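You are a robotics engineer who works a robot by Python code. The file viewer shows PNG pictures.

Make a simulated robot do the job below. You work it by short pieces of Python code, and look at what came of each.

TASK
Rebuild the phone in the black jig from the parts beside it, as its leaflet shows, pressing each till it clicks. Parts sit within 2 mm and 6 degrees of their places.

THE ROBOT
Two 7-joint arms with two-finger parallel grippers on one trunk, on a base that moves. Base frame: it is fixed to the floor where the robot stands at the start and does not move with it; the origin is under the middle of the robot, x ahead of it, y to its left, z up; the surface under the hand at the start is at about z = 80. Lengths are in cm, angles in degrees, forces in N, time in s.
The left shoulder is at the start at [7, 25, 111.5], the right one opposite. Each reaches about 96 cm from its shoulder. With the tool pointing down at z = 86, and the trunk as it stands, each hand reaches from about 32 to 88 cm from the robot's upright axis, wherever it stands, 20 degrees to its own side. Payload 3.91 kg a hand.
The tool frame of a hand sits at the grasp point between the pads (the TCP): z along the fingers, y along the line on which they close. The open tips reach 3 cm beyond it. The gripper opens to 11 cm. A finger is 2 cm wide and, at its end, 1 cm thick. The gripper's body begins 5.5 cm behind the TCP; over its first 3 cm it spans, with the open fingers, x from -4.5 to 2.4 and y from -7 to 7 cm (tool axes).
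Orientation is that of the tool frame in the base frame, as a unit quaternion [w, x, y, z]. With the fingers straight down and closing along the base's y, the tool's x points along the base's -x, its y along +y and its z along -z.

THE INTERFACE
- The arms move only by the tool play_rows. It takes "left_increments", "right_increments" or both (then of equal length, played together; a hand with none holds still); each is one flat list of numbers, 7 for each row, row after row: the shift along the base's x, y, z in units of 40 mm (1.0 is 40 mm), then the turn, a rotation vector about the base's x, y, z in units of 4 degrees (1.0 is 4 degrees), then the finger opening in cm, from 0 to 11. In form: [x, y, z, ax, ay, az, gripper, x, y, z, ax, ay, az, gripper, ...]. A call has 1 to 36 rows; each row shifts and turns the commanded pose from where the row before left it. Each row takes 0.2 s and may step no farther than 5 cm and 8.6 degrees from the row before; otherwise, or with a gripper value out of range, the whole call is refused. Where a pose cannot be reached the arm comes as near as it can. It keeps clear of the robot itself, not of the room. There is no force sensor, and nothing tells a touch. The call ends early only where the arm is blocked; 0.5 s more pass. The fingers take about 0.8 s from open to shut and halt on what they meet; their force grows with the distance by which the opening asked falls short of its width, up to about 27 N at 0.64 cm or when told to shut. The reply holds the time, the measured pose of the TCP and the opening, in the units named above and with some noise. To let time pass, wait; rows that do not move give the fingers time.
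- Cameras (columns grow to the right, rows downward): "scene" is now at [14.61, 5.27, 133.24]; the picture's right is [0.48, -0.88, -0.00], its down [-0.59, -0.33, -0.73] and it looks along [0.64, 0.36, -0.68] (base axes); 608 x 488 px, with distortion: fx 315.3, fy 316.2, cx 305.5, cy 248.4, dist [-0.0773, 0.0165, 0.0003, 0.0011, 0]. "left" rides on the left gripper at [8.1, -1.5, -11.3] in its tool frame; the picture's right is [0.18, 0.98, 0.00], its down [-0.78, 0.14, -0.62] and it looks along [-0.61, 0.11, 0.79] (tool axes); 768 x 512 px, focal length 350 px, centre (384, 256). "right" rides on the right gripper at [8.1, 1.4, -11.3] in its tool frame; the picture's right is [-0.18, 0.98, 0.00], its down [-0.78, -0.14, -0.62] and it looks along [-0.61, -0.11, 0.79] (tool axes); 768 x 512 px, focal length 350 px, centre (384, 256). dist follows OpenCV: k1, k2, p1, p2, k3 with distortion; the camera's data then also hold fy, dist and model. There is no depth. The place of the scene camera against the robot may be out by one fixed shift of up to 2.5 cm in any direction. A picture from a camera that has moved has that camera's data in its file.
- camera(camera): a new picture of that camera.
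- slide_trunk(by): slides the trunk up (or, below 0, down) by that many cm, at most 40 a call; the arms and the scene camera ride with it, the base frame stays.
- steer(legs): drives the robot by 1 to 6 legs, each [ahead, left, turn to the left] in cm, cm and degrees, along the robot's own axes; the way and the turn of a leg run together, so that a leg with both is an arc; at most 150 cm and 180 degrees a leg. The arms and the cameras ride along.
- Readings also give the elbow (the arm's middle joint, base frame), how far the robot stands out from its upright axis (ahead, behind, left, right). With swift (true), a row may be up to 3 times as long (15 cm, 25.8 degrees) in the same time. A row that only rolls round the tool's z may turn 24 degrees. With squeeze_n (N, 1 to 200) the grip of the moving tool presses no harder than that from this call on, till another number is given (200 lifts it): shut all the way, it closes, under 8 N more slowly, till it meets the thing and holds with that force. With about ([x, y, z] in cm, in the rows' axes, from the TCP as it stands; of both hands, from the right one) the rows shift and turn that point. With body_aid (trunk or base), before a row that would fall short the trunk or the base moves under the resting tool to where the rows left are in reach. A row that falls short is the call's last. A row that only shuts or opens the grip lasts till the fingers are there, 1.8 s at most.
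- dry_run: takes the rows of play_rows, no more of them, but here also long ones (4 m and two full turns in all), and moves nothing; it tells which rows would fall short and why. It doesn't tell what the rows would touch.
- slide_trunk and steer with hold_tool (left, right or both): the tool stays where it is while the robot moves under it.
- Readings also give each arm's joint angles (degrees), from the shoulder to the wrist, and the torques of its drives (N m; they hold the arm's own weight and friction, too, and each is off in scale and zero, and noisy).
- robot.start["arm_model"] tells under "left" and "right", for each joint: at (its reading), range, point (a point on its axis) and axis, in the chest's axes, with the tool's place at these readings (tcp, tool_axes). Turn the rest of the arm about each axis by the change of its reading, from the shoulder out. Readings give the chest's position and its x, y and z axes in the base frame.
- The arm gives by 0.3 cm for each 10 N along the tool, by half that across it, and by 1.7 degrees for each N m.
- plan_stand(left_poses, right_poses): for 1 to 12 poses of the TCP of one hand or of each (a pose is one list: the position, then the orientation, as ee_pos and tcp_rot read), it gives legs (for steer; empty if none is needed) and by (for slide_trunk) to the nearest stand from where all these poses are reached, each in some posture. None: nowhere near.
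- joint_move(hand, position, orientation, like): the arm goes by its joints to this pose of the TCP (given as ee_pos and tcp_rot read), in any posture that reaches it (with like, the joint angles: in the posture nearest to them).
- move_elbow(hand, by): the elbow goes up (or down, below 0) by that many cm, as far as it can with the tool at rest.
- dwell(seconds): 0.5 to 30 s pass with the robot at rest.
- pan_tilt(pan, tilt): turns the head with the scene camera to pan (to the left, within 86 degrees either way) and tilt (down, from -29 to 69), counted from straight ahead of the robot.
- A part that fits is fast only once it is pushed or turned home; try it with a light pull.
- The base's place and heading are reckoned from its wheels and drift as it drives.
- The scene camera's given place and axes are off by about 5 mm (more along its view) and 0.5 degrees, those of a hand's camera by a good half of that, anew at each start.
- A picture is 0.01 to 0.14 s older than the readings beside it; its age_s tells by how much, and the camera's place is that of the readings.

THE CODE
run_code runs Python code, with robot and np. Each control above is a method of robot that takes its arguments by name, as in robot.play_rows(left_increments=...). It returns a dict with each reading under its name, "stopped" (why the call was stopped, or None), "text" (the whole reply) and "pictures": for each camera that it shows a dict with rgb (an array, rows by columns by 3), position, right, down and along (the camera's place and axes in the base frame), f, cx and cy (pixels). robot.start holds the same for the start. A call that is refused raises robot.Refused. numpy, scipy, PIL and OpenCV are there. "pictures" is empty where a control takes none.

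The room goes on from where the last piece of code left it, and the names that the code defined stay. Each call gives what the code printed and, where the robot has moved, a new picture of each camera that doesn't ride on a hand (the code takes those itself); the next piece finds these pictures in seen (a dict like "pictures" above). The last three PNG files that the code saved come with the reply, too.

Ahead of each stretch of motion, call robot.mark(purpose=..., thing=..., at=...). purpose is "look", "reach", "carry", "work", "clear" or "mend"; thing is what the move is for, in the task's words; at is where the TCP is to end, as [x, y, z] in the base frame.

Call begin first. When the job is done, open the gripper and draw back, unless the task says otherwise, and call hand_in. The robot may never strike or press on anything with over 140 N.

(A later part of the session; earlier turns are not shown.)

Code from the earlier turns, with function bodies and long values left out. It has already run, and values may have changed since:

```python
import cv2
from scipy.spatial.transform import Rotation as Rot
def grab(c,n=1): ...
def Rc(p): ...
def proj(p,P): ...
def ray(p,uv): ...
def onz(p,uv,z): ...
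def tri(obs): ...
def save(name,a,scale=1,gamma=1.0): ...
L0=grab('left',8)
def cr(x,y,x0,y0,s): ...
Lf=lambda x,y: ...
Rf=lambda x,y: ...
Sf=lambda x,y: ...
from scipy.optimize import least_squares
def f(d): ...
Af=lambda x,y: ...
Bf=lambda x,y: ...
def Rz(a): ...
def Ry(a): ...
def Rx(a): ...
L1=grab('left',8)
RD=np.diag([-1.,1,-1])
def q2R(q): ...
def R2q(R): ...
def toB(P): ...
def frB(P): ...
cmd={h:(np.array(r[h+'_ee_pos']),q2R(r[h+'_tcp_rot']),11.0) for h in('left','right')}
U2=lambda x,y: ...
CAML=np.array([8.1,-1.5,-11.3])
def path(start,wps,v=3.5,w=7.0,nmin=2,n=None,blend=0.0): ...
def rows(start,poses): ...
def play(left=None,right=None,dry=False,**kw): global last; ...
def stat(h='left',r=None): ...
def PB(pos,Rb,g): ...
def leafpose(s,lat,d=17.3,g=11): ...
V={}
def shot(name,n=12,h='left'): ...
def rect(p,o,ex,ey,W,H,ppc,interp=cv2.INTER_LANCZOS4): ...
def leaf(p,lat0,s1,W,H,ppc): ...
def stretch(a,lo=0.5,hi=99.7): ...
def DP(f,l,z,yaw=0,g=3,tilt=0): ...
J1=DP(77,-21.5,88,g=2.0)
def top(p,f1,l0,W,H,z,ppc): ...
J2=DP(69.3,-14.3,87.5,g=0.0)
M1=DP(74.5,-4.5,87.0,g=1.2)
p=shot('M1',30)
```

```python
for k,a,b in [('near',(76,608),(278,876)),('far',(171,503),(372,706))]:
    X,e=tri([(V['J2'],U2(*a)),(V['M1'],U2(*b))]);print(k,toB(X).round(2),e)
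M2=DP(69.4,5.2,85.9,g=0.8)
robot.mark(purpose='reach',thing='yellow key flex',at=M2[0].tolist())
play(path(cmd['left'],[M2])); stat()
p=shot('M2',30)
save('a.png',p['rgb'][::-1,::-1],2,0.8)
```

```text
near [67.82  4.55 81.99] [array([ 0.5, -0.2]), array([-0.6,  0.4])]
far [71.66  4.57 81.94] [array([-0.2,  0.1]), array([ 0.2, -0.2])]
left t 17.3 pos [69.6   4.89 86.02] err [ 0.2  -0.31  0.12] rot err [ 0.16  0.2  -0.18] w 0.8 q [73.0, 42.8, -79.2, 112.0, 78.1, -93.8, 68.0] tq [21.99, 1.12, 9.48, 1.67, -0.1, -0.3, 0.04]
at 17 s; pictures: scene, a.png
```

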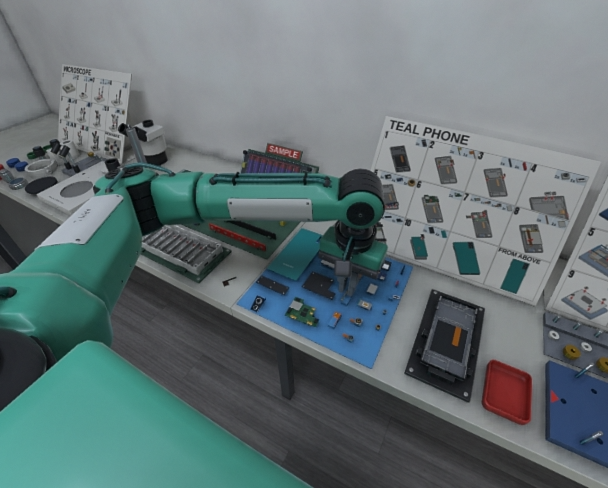

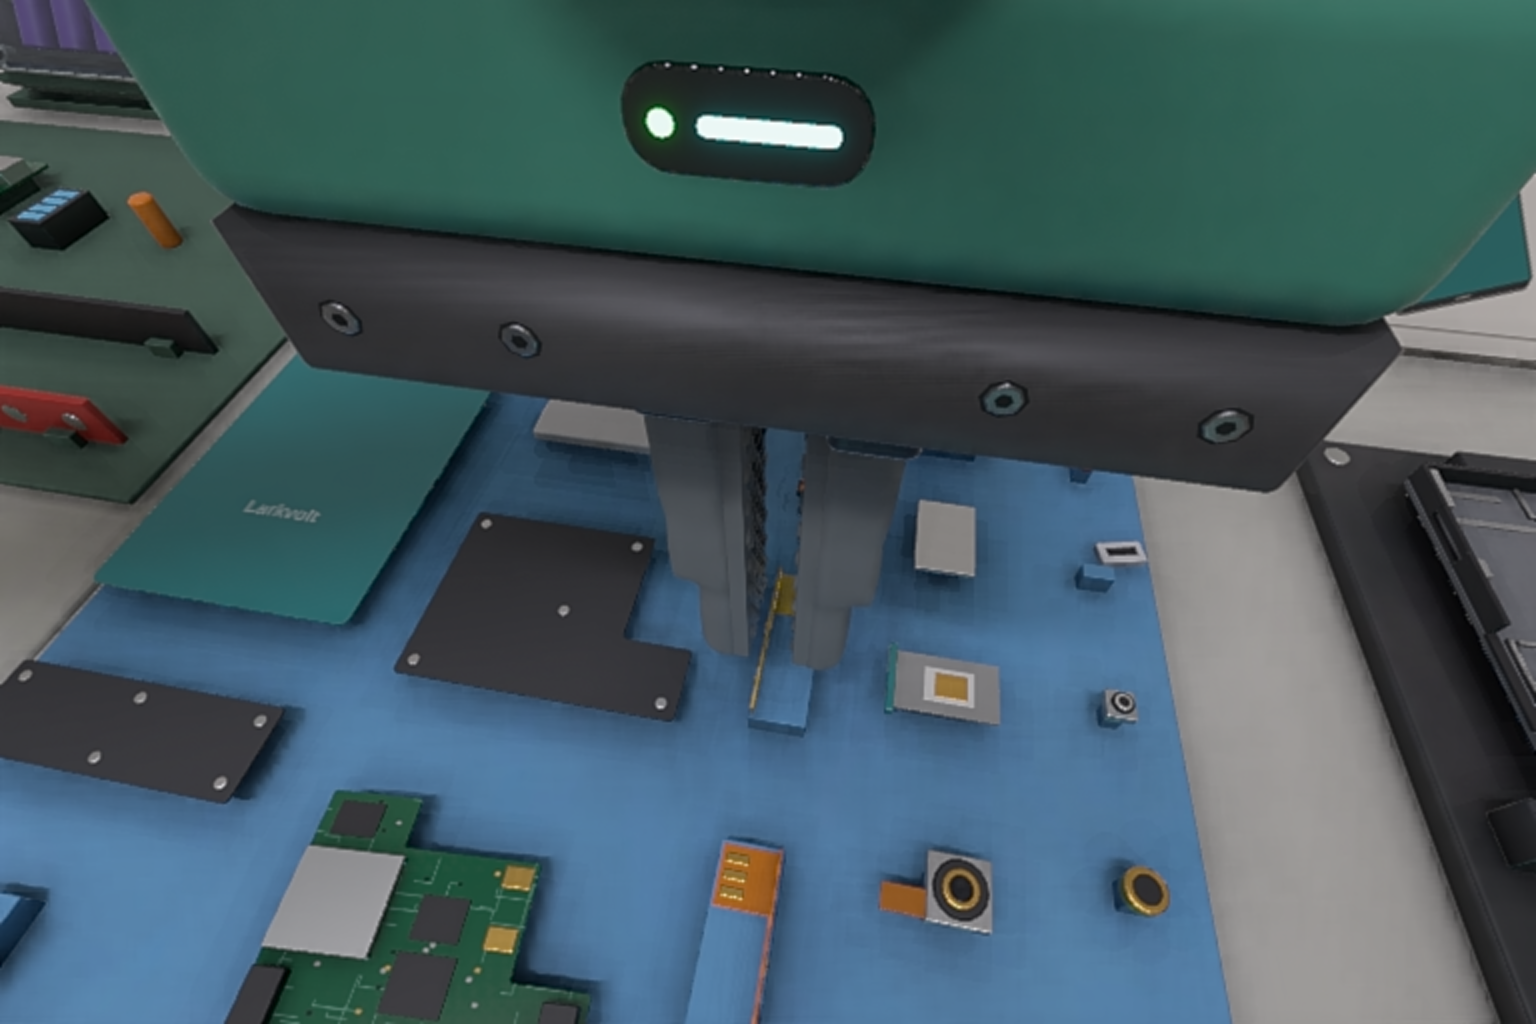

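```python
V['L0']=L0;V['L1']=L1
# nominal camera in tool frame from the start data
Rn=np.mean([Rc(V[k])@V[k]['cmd'][1] for k in ['A','B','C','J1','J2','M1','M2']],0);U_,S_,Vt=np.linalg.svd(Rn);Rn=U_@Vt
print(Rn.round(4))
print([((V[k]['position']-np.array(V[k]['read']['left_ee_pos']))@q2R(V[k]['read']['left_tcp_rot'])).round(2) for k in ['A','B','C','J1','J2','M1','M2']])
def toolcam(p,c=CAML,R=Rn): return dict(rgb=p['rgb'],position=np.array(c),right=R[0],down=R[1],along=R[2],f=349.8,cx=384.,cy=256.)
def rect0(p,o,ex,ey,W,H,ppc):
    i,j=np.meshgrid(np.arange(int(W*ppc)),np.arange(int(H*ppc)))
    P=np.asarray(o,float)+i[...,None]/ppc*np.asarray(ex)+j[...,None]/ppc*np.asarray(ey)
    uv=proj(p,P).astype(np.float32)
    return cv2.remap(p['rgb'].astype(np.float32),uv[...,0],uv[...,1],cv2.INTER_LANCZOS4)
ims=[]
for k,w in [('L1',11),('A',9)]:
    for s in (1,-1):
        ims.append(stretch(rect0(toolcam(V[k]),[2,s*w/2,-2],[-1,0,0],[0,0,1],4,6,110)))
save('a.png',np.hstack(ims),1,0.6)
def crop(p,u0,v0,W,H,s,g=0.7):
    a=p['rgb'][::-1,::-1][v0:v0+H,u0:u0+W]
    return 255*(np.clip(cv2.resize(stretch(a).astype(np.float32),None,fx=s,fy=s,interpolation=cv2.INTER_CUBIC),0,255)/255)**g
save('b.png',np.hstack([crop(V['A'],235,240,80,90,10),crop(V['A'],475,270,80,90,10)]))
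save('c.png',np.hstack([crop(V['J1'],320,260,130,90,7),crop(V['J2'],330,260,110,90,7)]))
```

```text
[[ 1.771e-01  9.842e-01 -4.000e-04]
 [-7.758e-01  1.394e-01 -6.153e-01]
 [-6.056e-01  1.093e-01  7.883e-01]]
[array([  7.9 ,  -1.42, -11.26]), array([  7.95,  -1.35, -11.34]), array([  7.96,  -1.5 , -11.51]), array([  8.12,  -1.51, -11.35]), array([  8.1 ,  -1.55, -11.41]), array([  8.16,  -1.52, -11.38]), array([  7.88,  -1.6 , -11.28])]
at 17 s; pictures: a.png, b.png, c.png
```

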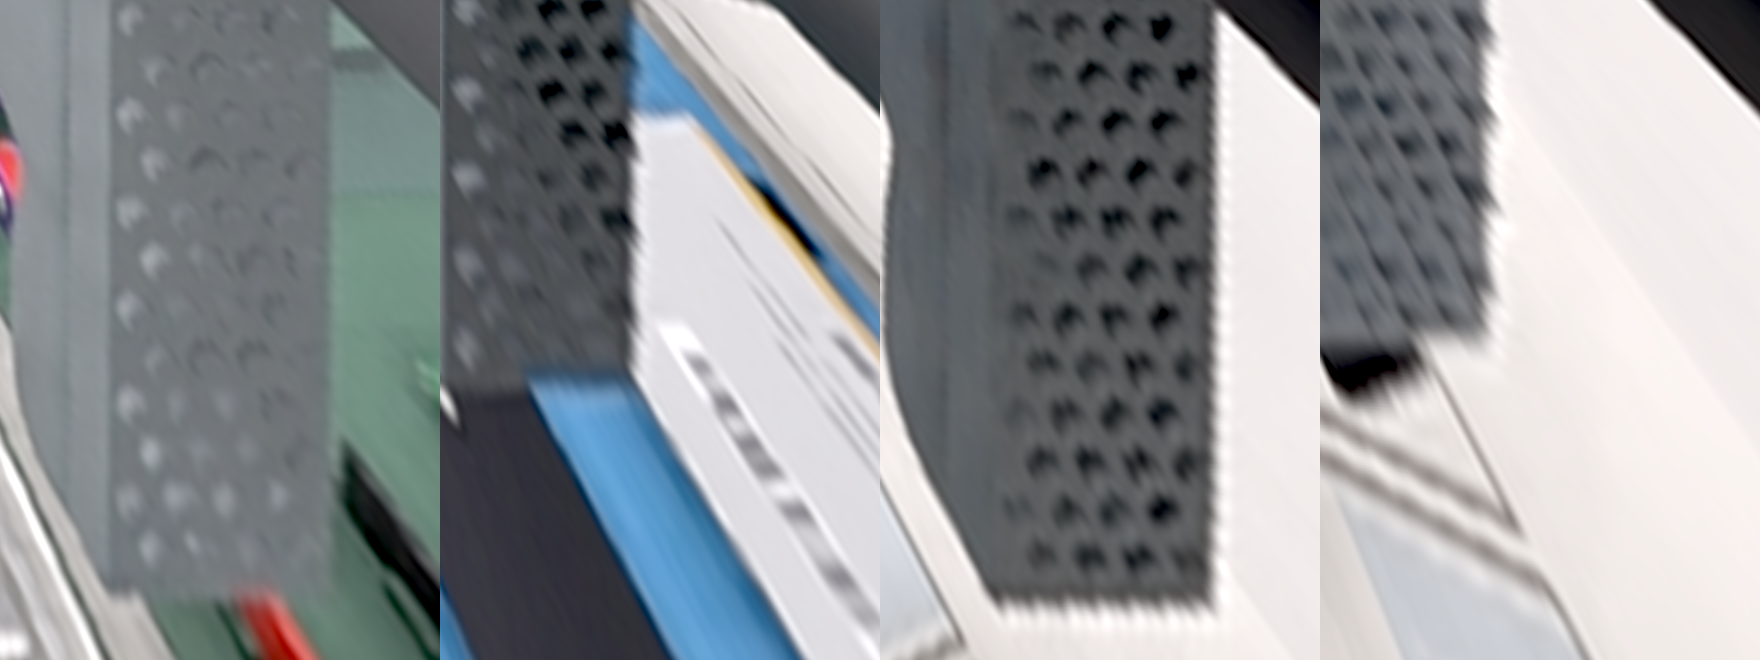

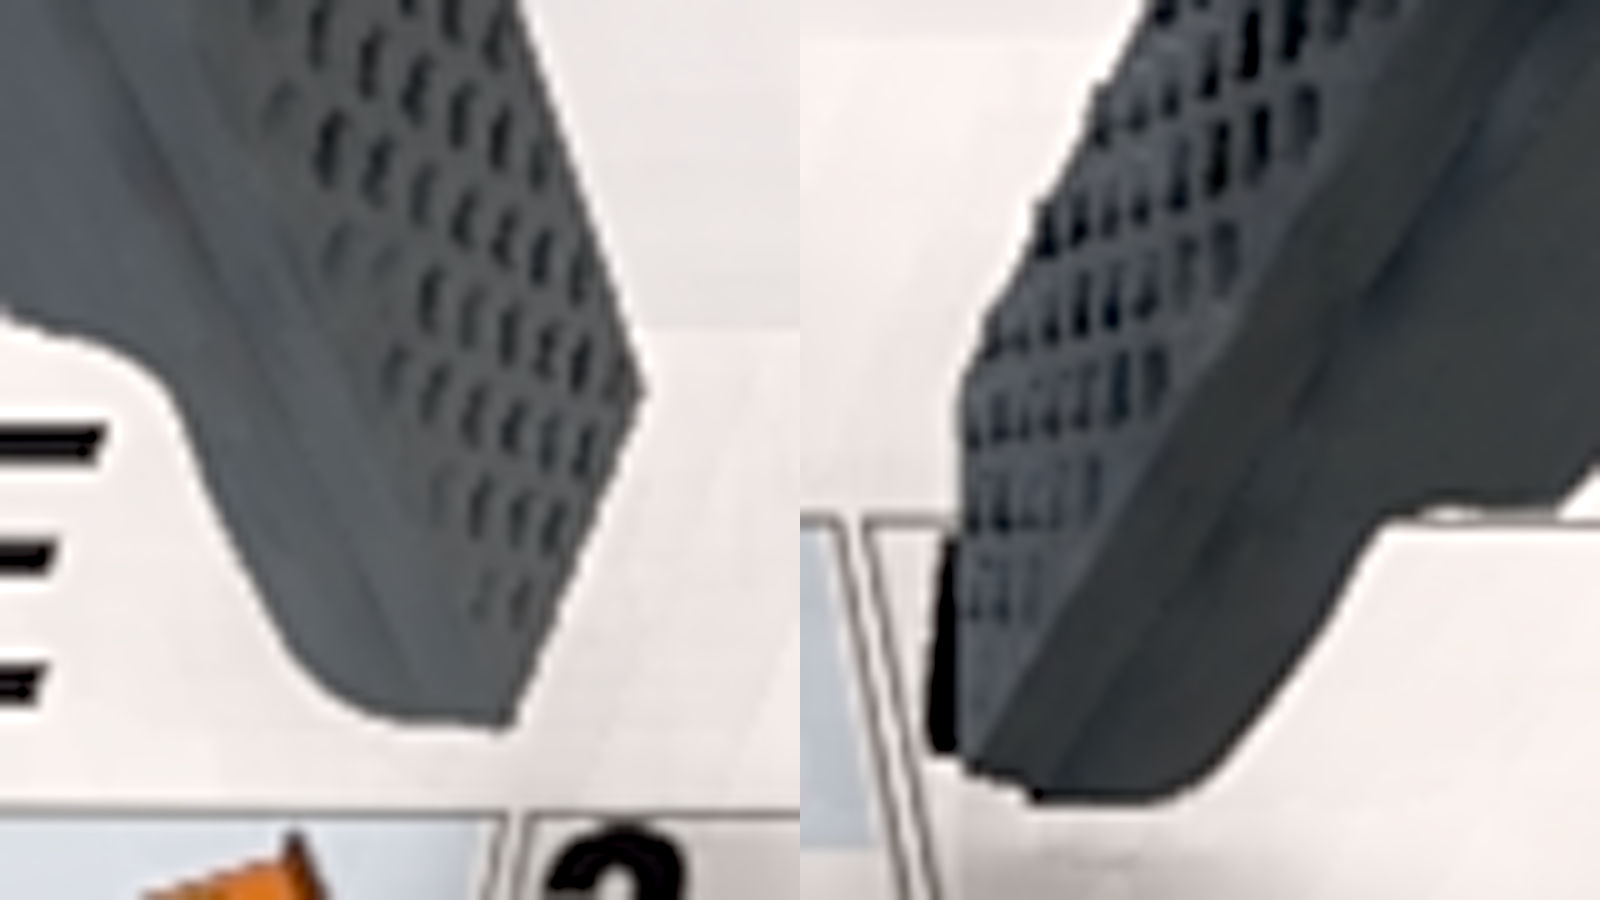

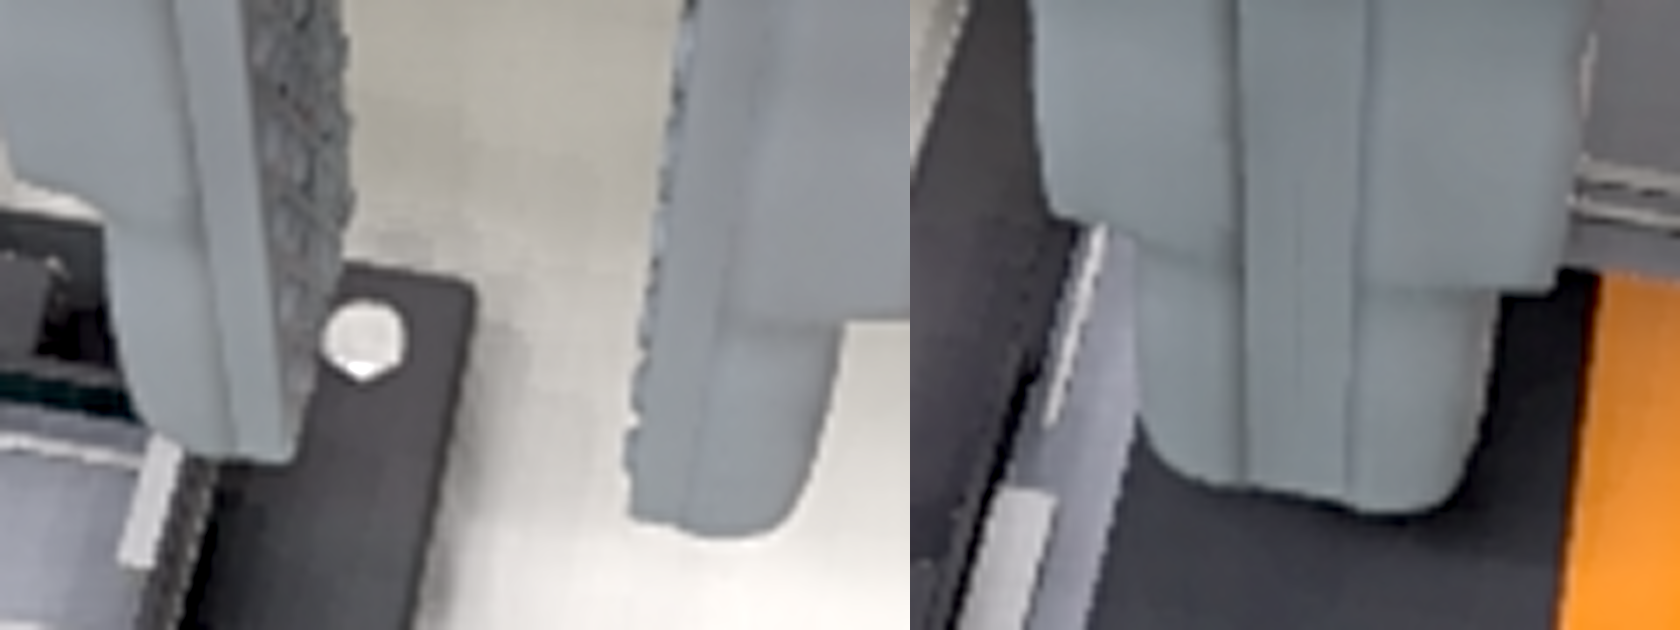

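```python
from scipy.ndimage import map_coordinates, gaussian_filter, gaussian_filter1d
FX=349.8;CX=383.5;CY=255.5
def pj(C,P):
    X=(np.asarray(P,float)-C[1])@C[0].T
    return np.stack([FX*X[...,0]/X[...,2]+CX,FX*X[...,1]/X[...,2]+CY],-1)
def bp(C,uv):
    uv=np.asarray(uv,float).reshape(-1,2)
    return np.c_[(uv-[CX,CY])/FX,np.ones(len(uv))]@C[0]
def bpz(C,uv,z):
    d=bp(C,uv); return C[1]+d*((z-C[1][2])/d[:,2])[:,None]
def samp(img,xy,order=3):
    m=xy.astype(np.float32)
    return cv2.remap(img,m[...,0],m[...,1],cv2.INTER_CUBIC if order==3 else cv2.INTER_LINEAR)
def spl(p):
    if 'spl' not in p:
        from scipy.ndimage import spline_filter
        p['spl']=[spline_filter(p['rgb'][...,c].astype(np.float64),3).astype(np.float32) for c in range(3)]
    return p['spl']
def sampS(p,xy):
    return np.stack([map_coordinates(s,[xy[...,1],xy[...,0]],order=3,prefilter=False,mode='nearest') for s in spl(p)],-1)
def medge(p,a,b,search=2.0,seg=8,minc=4,pol=0,ridge=0):
    """measure an edge near the image segment a-b; returns points, weights"""
    a=np.asarray(a,float);b=np.asarray(b,float);L=np.linalg.norm(b-a)
    if L<2 or L>2000: return np.zeros((0,2)),np.zeros(0)
    t=(b-a)/L;n=np.array([-t[1],t[0]]);k=max(1,int(round(L/seg)));out=[];W=[]
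    s=np.arange(-search-1.5,search+1.51,0.125)
    for i in range(k):
        u=np.linspace(i*L/k,(i+1)*L/k,max(3,int(2*L/k)))
        xy=a+u[:,None,None]*t+s[None,:,None]*n
        if xy[...,0].min()<1 or xy[...,1].min()<1 or xy[...,0].max()>766 or xy[...,1].max()>510: continue
        pr=sampS(p,xy).mean(0)
        if ridge: m=-ridge*gaussian_filter1d(pr.mean(1),5,order=2,mode='nearest')*64
        else:
            g=gaussian_filter1d(pr,3,axis=0,order=1,mode='nearest')*8
            m=np.sqrt((g**2).mean(1))
            if pol: m=m*(np.sign(g.sum(1))==pol)
        ok=np.abs(s)<=search; j=np.argmax(m*ok)
        if m[j]<minc or m[j]<m[j-1] or m[j]<m[j+1]: continue
        d=0.5*(m[j-1]-m[j+1])/(m[j-1]-2*m[j]+m[j+1]-1e-9)
        out.append(a+u.mean()*t+(s[j]+d*0.125)*n);W.append(m[j])
    return np.array(out).reshape(-1,2),np.array(W)
def ldist(a,b,pts):
    t=(b-a)/np.linalg.norm(b-a); return (pts-a)@np.array([-t[1],t[0]])
def cam_of(x,C0): return (Rot.from_rotvec(x[:3]).as_matrix()@C0[0],C0[1]+x[3:6])
X0=(Rn,CAML.copy())
flip=lambda u,v:(767-u,511-v)
c10=lambda x,y,u0,v0,s:flip(*cr(x,y,u0,v0,s))
pts=[((1,4.5,3),c10(510,728,235,240,10)),((-1,4.5,3),c10(645,398,235,240,10)),((1,-4.5,3),c10(165,768,475,270,10)),((-1,-4.5,3),c10(160,385,475,270,10)),
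     ((1,1,3),c10(292,462,320,260,7)),((1,-1,3),c10(632,518,320,260,7)),((1,5.5,3),U2(531,618)),((-1,5.5,3),U2(558,550)),((1,-5.5,3),U2(1029,703)),((-1,-5.5,3),U2(1027,625))]
def f(x): return np.r_[(pj(cam_of(x,X0),np.array([a for a,b in pts]))-np.array([b for a,b in pts])).ravel(),x[:3]/0.005*.5,x[3:]/0.3*.5]
s=least_squares(f,np.zeros(6));print(np.degrees(s.x[:3]),s.x[3:],s.fun.round(1))
X1=cam_of(s.x,X0)
def fedges(w,hw=1.0,dw=0):
    E=[]
    for sg in (1,-1):
        y=sg*(w/2+dw)
        if w>3.9 and (sg==1 or w>8): E+=[((-hw,y,-1.0),(-hw,y,2.8),'far'),((-.85,y,3),(.85,y,3),'bot')]
        if w>0.5: E+=[((hw,y,-4),(hw,y,2.8),'near')]
        E+=[((hw,y+sg*.04,3),(hw,y+sg*.24,3),'tip')]
    return E
WV={'L0':10.98,'L1':10.98,'A':9.0,'B':6.5,'C':4.0,'J1':2.0,'J2':0.0,'M1':1.2,'M2':0.8}
x=np.r_[s.x,1,0]
for it in range(3):
    M=[]
    for k,w in WV.items():
        for j,(a,b,nm) in enumerate(fedges(w,x[6],x[7])):
            uv=pj(cam_of(x,X0),np.array([a,b])); q,ww=medge(V[k],uv[0],uv[1],search=1.5 if it else 2,minc=3)
            if len(q): M.append((k,w,j,q,nm))
    def f(x):
        C=cam_of(x,X0);o=[]
        for k,w,j,q,nm in M:
            a,b,_=fedges(w,x[6],x[7])[j];uv=pj(C,np.array([a,b]));o.append(ldist(uv[0],uv[1],q))
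        return np.r_[np.concatenate(o),x[:3]/0.01*.2,x[3:6]/0.5*.2]
    s=least_squares(f,x,loss='soft_l1',f_scale=0.2);x=s.x
    print(np.degrees(x[:3]).round(3),x[3:].round(3),np.median(np.abs(s.fun)),len(s.fun))
i=0
for k,w,j,q,nm in M:
    print(k,j,nm,len(q),s.fun[i:i+len(q)].mean().round(2),s.fun[i:i+len(q)].std().round(2),end=' | ');i+=len(q)
print(np.sqrt(np.diag(np.linalg.inv(s.jac.T@s.jac)))*0.25)
XC=cam_of(x,X0)
```

```text
[0.53780791 0.31020919 0.25482301] [-0.28530721  0.42733088  0.45337117] [-0.  -1.1 -1.   2.1  0.4 -1.5  0.4  1.2 -1.  -0.7  2.  -0.4  0.9 -1.1
 -1.5  0.6 -0.8 -0.7  0.5  1.9  0.9  0.5  0.4 -0.5  0.7  0.8]
[-0.007  0.291  0.195] [-0.447  0.436  0.388  0.954 -0.005] 0.2513688183621533 289
[-0.036  0.245  0.201] [-0.459  0.424  0.388  0.952 -0.006] 0.2328307887419117 280
[-0.037  0.243  0.202] [-0.459  0.424  0.388  0.952 -0.006] 0.23474974408038188 281
L0 0 far 7 -0.18 0.32 | L0 1 bot 3 -0.34 0.14 | L0 2 near 16 -0.12 0.1 | L0 3 tip 1 -0.25 0.0 | L0 4 far 8 0.21 0.19 | L0 5 bot 4 0.02 0.06 | L0 6 near 17 -0.39 0.11 | L0 7 tip 1 0.0 0.0 | L1 0 far 8 -0.38 0.62 | L1 1 bot 4 -0.24 0.2 | L1 2 near 16 0.01 0.12 | L1 3 tip 1 -0.17 0.0 | L1 4 far 8 0.18 0.15 | L1 5 bot 4 0.2 0.16 | L1 6 near 17 -0.02 0.1 | L1 7 tip 1 0.08 0.0 | A 0 far 7 0.27 0.05 | A 1 bot 4 0.11 0.03 | A 2 near 1 0.8 0.0 | A 3 tip 1 0.06 0.0 | A 4 far 7 0.01 0.08 | A 5 bot 3 -0.08 0.17 | A 6 near 14 0.1 0.26 | A 7 tip 1 -0.15 0.0 | B 0 far 6 0.5 0.61 | B 1 bot 4 0.45 0.08 | B 2 near 4 -1.09 0.31 | B 3 tip 1 -0.04 0.0 | B 4 near 15 0.2 0.85 | B 5 tip 1 -0.35 0.0 | C 0 far 7 1.25 0.14 | C 1 bot 4 1.09 0.03 | C 2 near 6 0.02 0.96 | C 3 tip 1 0.16 0.0 | C 4 near 12 0.22 0.75 | C 5 tip 1 -0.07 0.0 | J1 0 near 3 -0.74 0.24 | J1 1 tip 1 -0.19 0.0 | J1 2 near 14 0.28 0.42 | J1 3 tip 1 -0.02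 0.0 | J2 0 tip 1 -0.24 0.0 | J2 1 tip 1 0.25 0.0 | M1 0 near 5 -0.32 0.93 | M1 1 tip 1 0.15 0.0 | M1 2 near 14 -0.26 0.47 | M1 3 tip 1 -0.1 0.0 | M2 0 near 5 -0.38 0.61 | M2 1 tip 1 0.07 0.0 | M2 2 near 10 -0.18 0.72 | M2 3 tip 1 -0.03 0.0 | [0.00083581 0.00053753 0.0004339  0.01026295 0.00807318 0.01486966
 0.00232193 0.00329289]
at 17 s; pictures: none, as the robot has not moved
```

```python
def fedges(w,hw=1.0,dw=0,t=0.3):
    E=[]
    for sg in (1,-1):
        y=sg*(w/2+dw)
        if w>8: E+=[((-hw,y,-1.0),(-hw,y,2.8),'far'),((-.85,y,3),(.85,y,3),'bot')]
        if w>10: E+=[((hw,y,-4),(hw,y,2.8),'near')]
        E+=[((hw,y+sg*.04,3),(hw,y+sg*.24,3),'tip')]
        E+=[((hw,y+sg*t,-3.5),(hw,y+sg*t,2.6),'seam')]
    return E
x=np.r_[x[:8],0.3]
for it in range(3):
    M=[]
    for k,w in WV.items():
        for j,(a,b,nm) in enumerate(fedges(w,*x[6:])):
            uv=pj(cam_of(x,X0),np.array([a,b])); q,ww=medge(V[k],uv[0],uv[1],search=1.2 if it else 1.8,minc=1.0 if nm=='seam' else 3,ridge=-1 if nm=='seam' else 0,seg=12)
            if len(q): M.append((k,w,j,q,nm))
    def f(x):
        C=cam_of(x,X0);o=[]
        for k,w,j,q,nm in M:
            a,b,_=fedges(w,*x[6:])[j];uv=pj(C,np.array([a,b]));o.append(ldist(uv[0],uv[1],q)*(0.5 if nm=='seam' else 1))
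        return np.r_[np.concatenate(o),x[:3]/0.01*.2,x[3:6]/0.5*.2]
    s=least_squares(f,x,loss='soft_l1',f_scale=0.2);x=s.x
    print(np.degrees(x[:3]).round(3),x[3:].round(3),np.median(np.abs(s.fun)),len(s.fun))
i=0
for k,w,j,q,nm in M:
    print(k,j,nm,len(q),s.fun[i:i+len(q)].mean().round(2),s.fun[i:i+len(q)].std().round(2),end=' | ');i+=len(q)
XC=cam_of(x,X0);FP=x[6:].copy()
def overlay(p,C,segs,box=None,sc=6,g=0.7,col=(255,0,0),center=None,size=(140,110)):
    """upright crop with 3D segments drawn"""
    if box is None:
        c=pj(C,np.array(center)); u0=int(767-c[0]-size[0]/2);v0=int(511-c[1]-size[1]/2);W,H=size
        u0=min(max(u0,0),768-W);v0=min(max(v0,0),512-H)
    else: u0,v0,W,H=box
    im=np.ascontiguousarray(crop(p,u0,v0,W,H,sc,g).astype(np.uint8))
    for sg in segs:
        uv=pj(C,np.array([sg[0],sg[1]],float)); uv=np.array([767,511])-uv; uv=(uv-[u0,v0]+.5)*sc-.5
        if np.abs(uv).max()>1e5: continue
        cv2.line(im,tuple((uv[0]*16).astype(int).tolist()),tuple((uv[1]*16).astype(int).tolist()),sg[2] if len(sg)>2 and isinstance(sg[2],tuple) else col,1,cv2.LINE_AA,4)
    return im
save('a.png',overlay(V['L1'],XC,fedges(10.98,*FP),box=(170,180,420,190),sc=4))
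save('b.png',overlay(V['J1'],XC,fedges(2,*FP),box=(300,200,180,150),sc=7))
```

```text
[-0.043  0.119  0.215] [-0.505  0.398  0.459  0.949 -0.034  0.351] 0.14100504991636242 182
[-0.067  0.102  0.205] [-0.516  0.394  0.466  0.947 -0.038  0.357] 0.16134758259671772 198
[-0.069  0.094  0.204] [-0.516  0.391  0.466  0.948 -0.037  0.358] 0.16197187357199533 202
L0 0 far 4 -0.07 0.16 | L0 1 bot 2 -0.21 0.1 | L0 2 near 11 -0.26 0.11 | L0 3 tip 1 -0.33 0.0 | L0 4 seam 10 -0.06 0.17 | L0 5 far 5 0.33 0.33 | L0 6 bot 3 0.12 0.07 | L0 7 near 11 -0.42 0.08 | L0 8 tip 1 -0.09 0.0 | L0 9 seam 10 0.07 0.08 | L1 0 far 4 -0.04 0.21 | L1 1 bot 3 -0.33 0.28 | L1 2 near 11 -0.13 0.05 | L1 3 tip 1 -0.24 0.0 | L1 4 seam 10 0.2 0.03 | L1 5 far 5 0.2 0.11 | L1 6 bot 3 0.16 0.2 | L1 7 near 11 -0.04 0.06 | L1 8 tip 1 -0.01 0.0 | L1 9 seam 10 0.1 0.08 | A 0 far 5 0.43 0.02 | A 1 bot 3 0.27 0.0 | A 2 tip 1 0.01 0.0 | A 3 seam 9 0.29 0.02 | A 4 far 5 -0.15 0.07 | A 5 bot 2 -0.25 0.13 | A 6 tip 1 -0.24 0.0 | A 7 seam 9 0.12 0.25 | B 0 tip 1 -0.08 0.0 | B 1 seam 8 0.49 0.05 | B 2 tip 1 -0.45 0.0 | B 3 seam 6 0.09 0.31 | C 0 tip 1 0.16 0.0 | C 2 tip 1 -0.18 0.0 | C 3 seam 2 -0.04 0.09 | J1 0 tip 1 -0.17 0.0 | J1 2 tip 1 -0.05 0.0 | J2 0 tip 1 -0.22 0.0 | J2 1 seam 8 -0.02 0.09 | J2 2 tip 1 0.24 0.0 | J2 3 seam 8 0.17 0.09 | M1 0 tip 1 0.18 0.0 | M1 2 tip 1 -0.16 0.0 | M2 0 tip 1 0.09 0.0 | M2 2 tip 1 -0.13 0.0 |
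at 17 s; pictures: a.png, b.png
```

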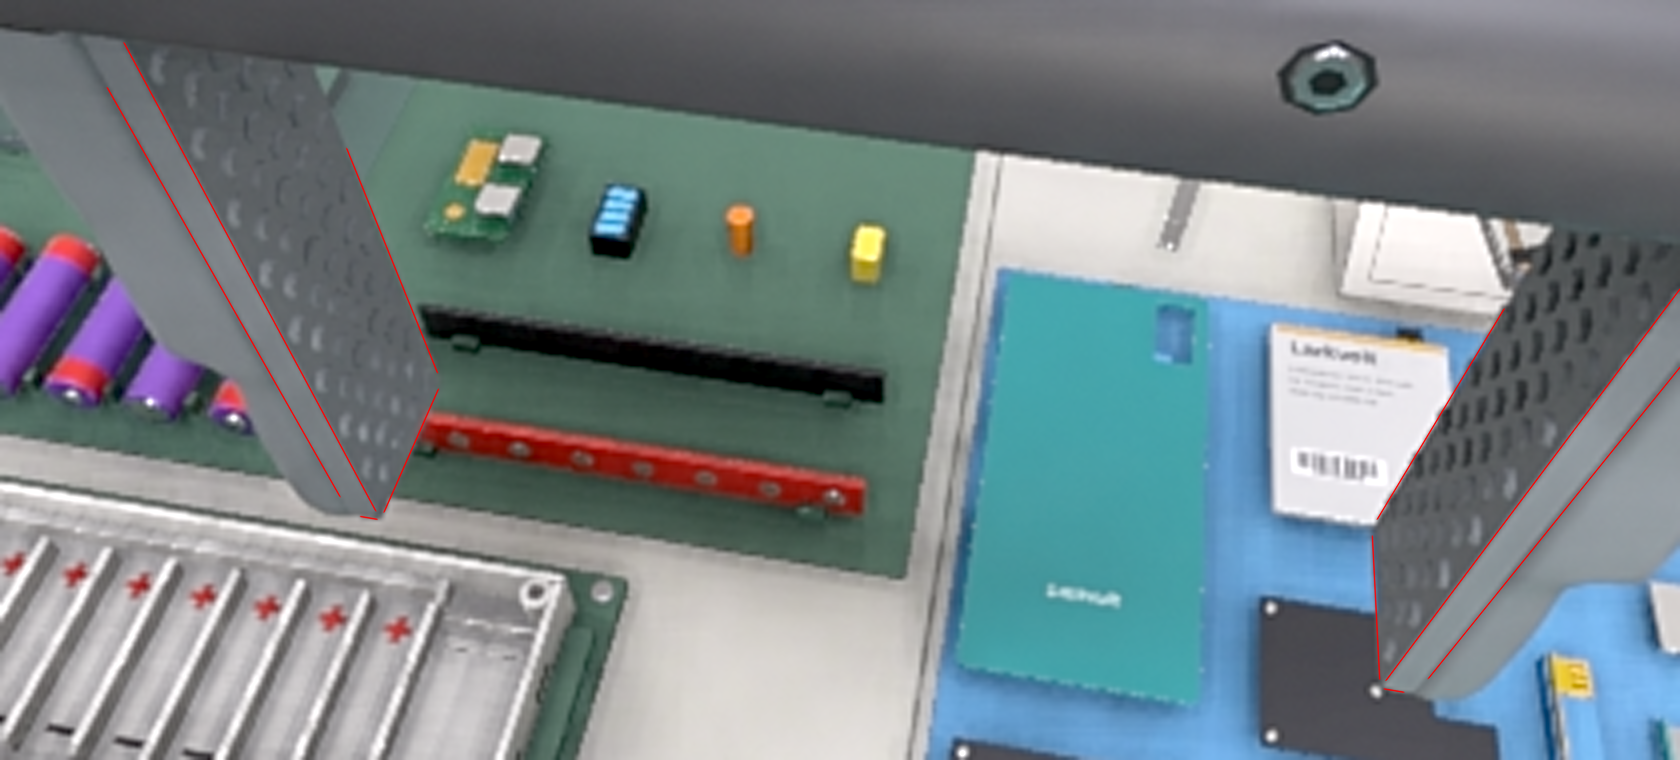

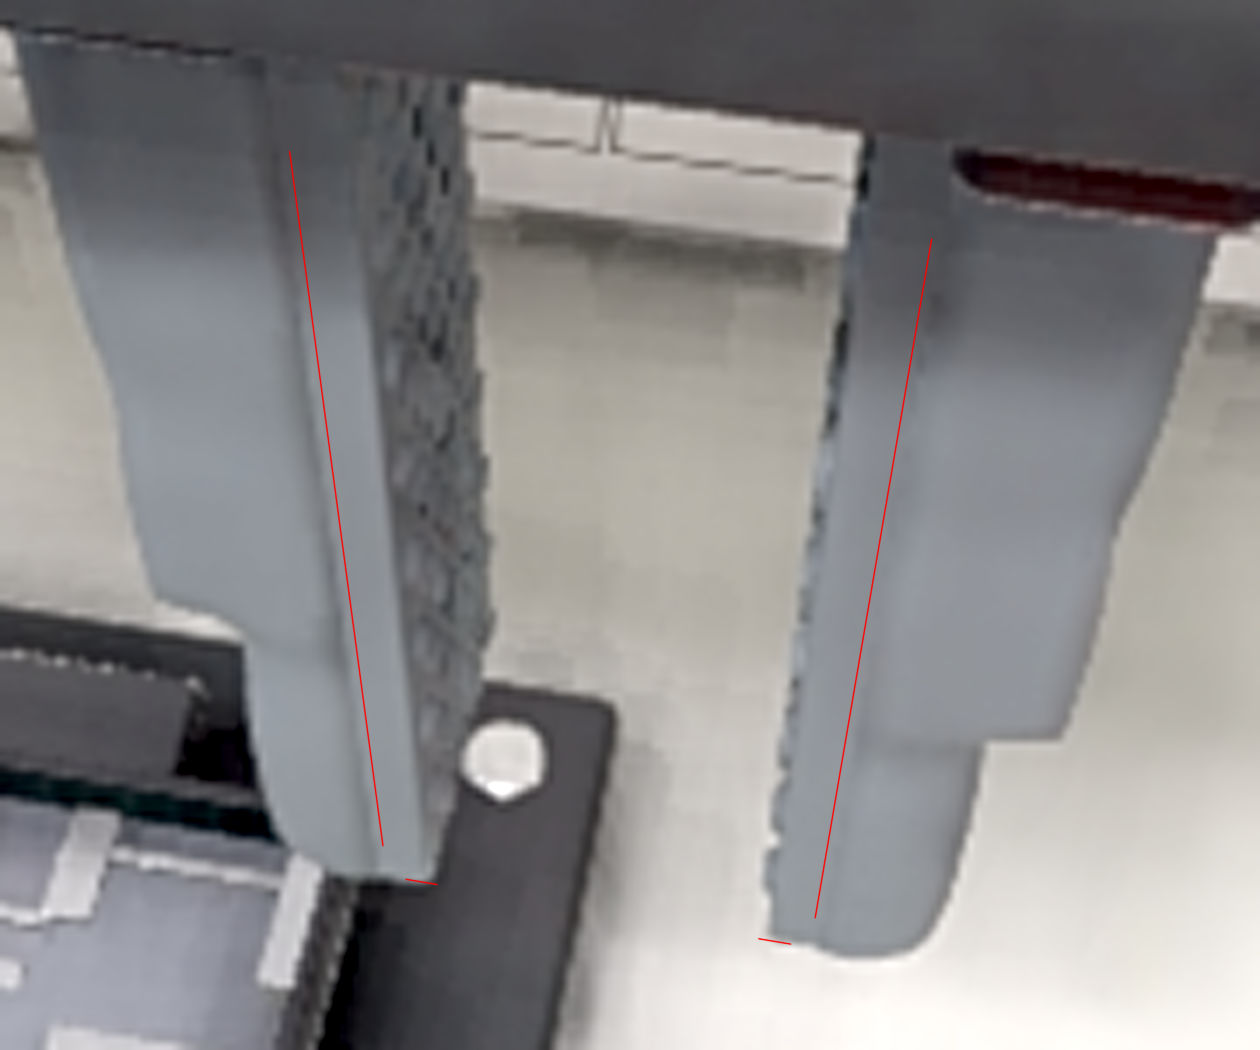

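```python
def rectC(p,C,o,ex,ey,W,H,ppc):
    i,j=np.meshgrid(np.arange(int(round(W*ppc))),np.arange(int(round(H*ppc))))
    P=np.asarray(o,float)+i[...,None]/ppc*np.asarray(ex,float)+j[...,None]/ppc*np.asarray(ey,float)
    uv=pj(C,P).astype(np.float32)
    return cv2.remap(p['rgb'].astype(np.float32),uv[...,0],uv[...,1],cv2.INTER_LANCZOS4)
rowsI=[]
for sg in (1,-1):
    ims=[]
    for k in ['L0','L1','A','B','C','J1','M1','M2','J2']:
        w=WV[k]; a=rectC(V[k],XC,[FP[0],sg*(w/2-0.3),-0.5],[0,sg,0],[0,0,1],1.7,4,110)
        a=np.clip(a/np.median(a[60:300,50:130])*120,0,255)
        a[::6,33]=(255,0,0);a[385,::6]=(255,0,0);a[::6,66]=(255,0,0)
        ims.append(a)
    rowsI.append(np.hstack(ims))
save('a.png',np.vstack(rowsI))
```

```text
at 17 s; pictures: a.png
```

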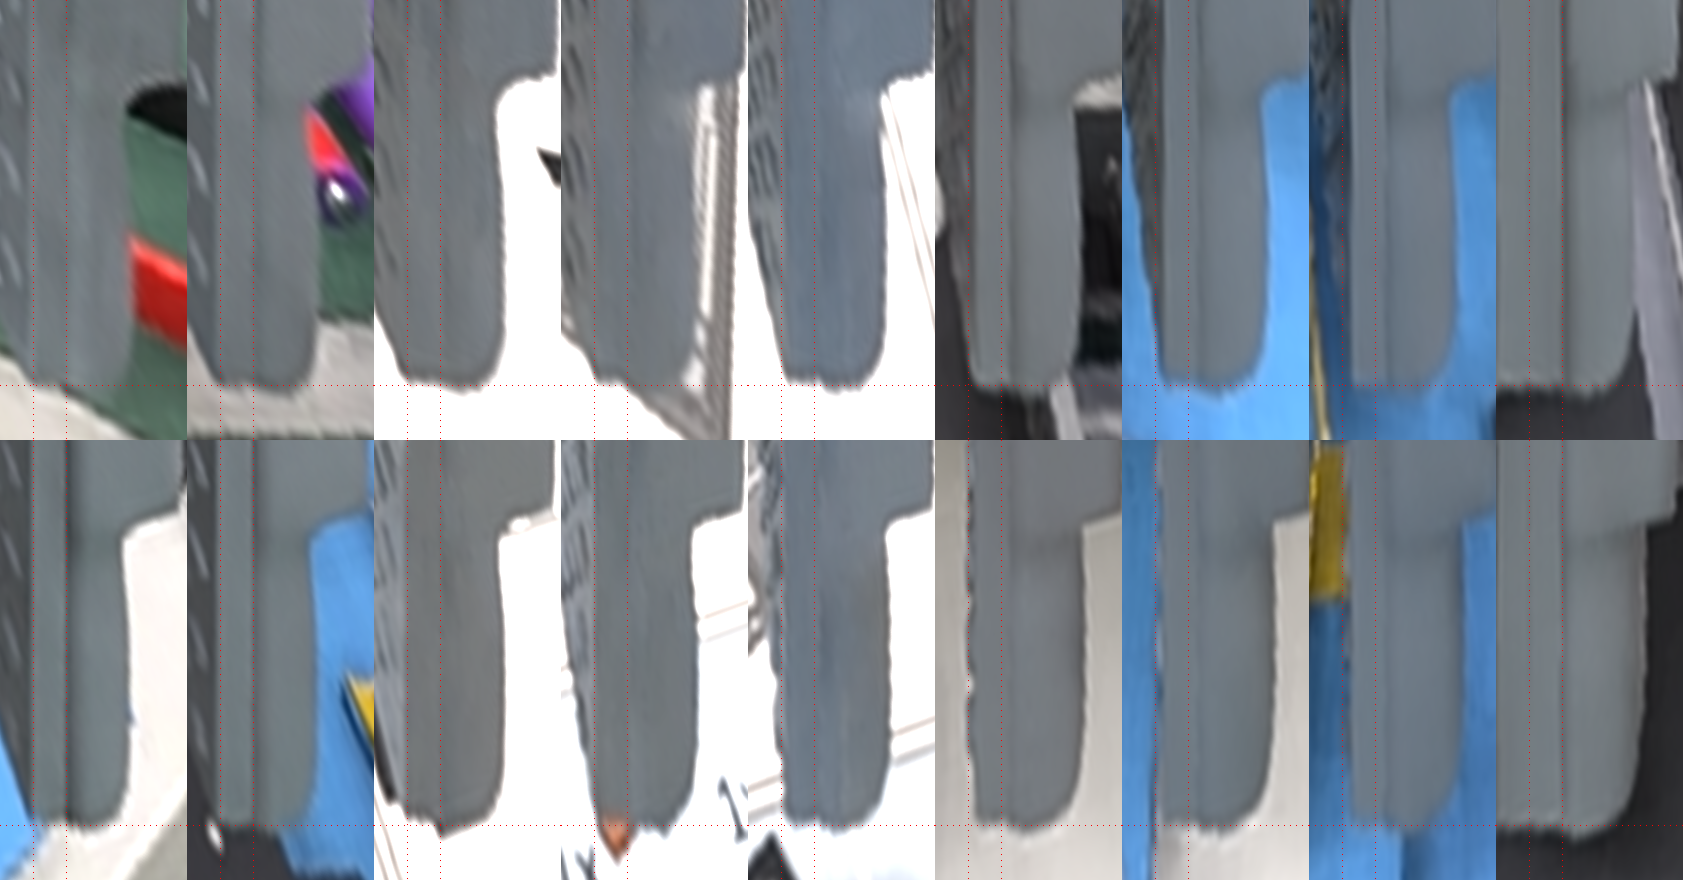

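```python
def fedges(w,hw=1.0,dw=0,t=0.3):
    E=[]
    for sg in (1,-1):
        y=sg*(w/2+dw)
        if w>8: E+=[((-hw,y,-1.0),(-hw,y,2.8),'far'),((-.85,y,3),(.85,y,3),'bot')]
        if w>10 or (w<2.1 and (sg==1 or w<1.3)): E+=[((hw,y,-3),(hw,y,2.8),'near')]
        E+=[((hw,y+sg*.04,3),(hw,y+sg*.24,3),'tip')]
        E+=[((hw,y+sg*t,-2.5),(hw,y+sg*t,2.6),'seam')]
    return E
x=np.r_[x[:3],-.36,.37,.2,.97,.075,0.34]
for it in range(4):
    M=[]
    for k,w in WV.items():
        if k=='J2': continue
        for j,(a,b,nm) in enumerate(fedges(w,*x[6:])):
            uv=pj(cam_of(x,X0),np.array([a,b])); q,ww=medge(V[k],uv[0],uv[1],search=1.2 if it else 1.8,minc=0.8 if nm=='seam' else 3,ridge=-1 if nm=='seam' else 0,seg=12)
            if len(q): M.append((k,w,j,q,nm))
    def f(x):
        C=cam_of(x,X0);o=[]
        for k,w,j,q,nm in M:
            a,b,_=fedges(w,*x[6:])[j];uv=pj(C,np.array([a,b]));o.append(ldist(uv[0],uv[1],q)*(0.7 if nm=='seam' else 1))
        return np.r_[np.concatenate(o),x[:3]/0.01*.2,x[3:6]/0.5*.2]
    s=least_squares(f,x,loss='soft_l1',f_scale=0.2);x=s.x
    print(np.degrees(x[:3]).round(3),x[3:].round(3),np.median(np.abs(s.fun)),len(s.fun))
i=0
for k,w,j,q,nm in M:
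    print(k,j,nm,len(q),s.fun[i:i+len(q)].mean().round(2),s.fun[i:i+len(q)].std().round(2),end=' | ');i+=len(q)
XC=cam_of(x,X0);FP=x[6:].copy()
```

```text
[-0.095  0.009  0.229] [-0.365  0.344  0.168  0.974  0.075  0.354] 0.1493275277015803 231
[-0.102  0.034  0.228] [-0.363  0.351  0.16   0.973  0.077  0.354] 0.14036693220939578 227
[-0.115  0.044  0.218] [-0.364  0.354  0.156  0.974  0.078  0.353] 0.1442022345523885 224
[-0.116  0.05   0.217] [-0.363  0.355  0.154  0.974  0.079  0.353] 0.1453202765897449 223
L0 0 far 4 0.02 0.15 | L0 1 bot 2 -0.16 0.1 | L0 2 near 8 -0.33 0.15 | L0 3 tip 1 -0.26 0.0 | L0 4 seam 7 -0.02 0.23 | L0 5 far 5 0.01 0.09 | L0 6 bot 3 0.02 0.08 | L0 7 near 8 -0.37 0.09 | L0 8 tip 1 -0.28 0.0 | L0 9 seam 7 -0.17 0.06 | L1 0 far 4 0.09 0.18 | L1 1 bot 3 -0.26 0.29 | L1 2 near 8 -0.22 0.09 | L1 3 tip 1 -0.19 0.0 | L1 4 seam 7 0.4 0.03 | L1 5 far 5 0.07 0.07 | L1 6 bot 3 0.06 0.2 | L1 7 near 8 -0.01 0.07 | L1 8 tip 1 -0.2 0.0 | L1 9 seam 7 -0.13 0.06 | A 0 far 5 0.1 0.04 | A 1 bot 3 -0.12 0.01 | A 2 tip 1 0.04 0.0 | A 3 seam 7 0.22 0.05 | A 4 far 5 0.25 0.07 | A 5 bot 3 0.21 0.15 | A 6 tip 1 -0.39 0.0 | A 7 seam 7 0.14 0.19 | B 0 tip 1 -0.03 0.0 | B 1 seam 7 0.06 0.11 | B 2 tip 1 -0.56 0.0 | B 3 seam 3 0.28 0.14 | C 0 tip 1 0.12 0.0 | C 1 seam 4 -0.06 0.12 | C 2 tip 1 -0.19 0.0 | C 3 seam 2 0.03 0.1 | J1 0 near 7 0.05 0.11 | J1 1 tip 1 -0.2 0.0 | J1 2 seam 6 -0.03 0.07 | J1 3 tip 1 -0.16 0.0 | J1 4 seam 5 0.24 0.26 | M1 0 near 7 0.14 0.11 | M1 1 tip 1 0.09 0.0 | M1 2 seam 6 -0.07 0.08 | M1 3 near 4 0.71 0.67 | M1 4 tip 1 -0.13 0.0 | M1 5 seam 5 0.22 0.25 | M2 0 near 7 0.09 0.11 | M2 1 tip 1 0.1 0.0 | M2 2 seam 6 -0.1 0.08 | M2 3 near 7 -0.17 0.58 | M2 4 tip 1 -0.06 0.0 | M2 5 seam 6 0.02 0.11 |
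at 17 s; pictures: none, as the robot has not moved
```

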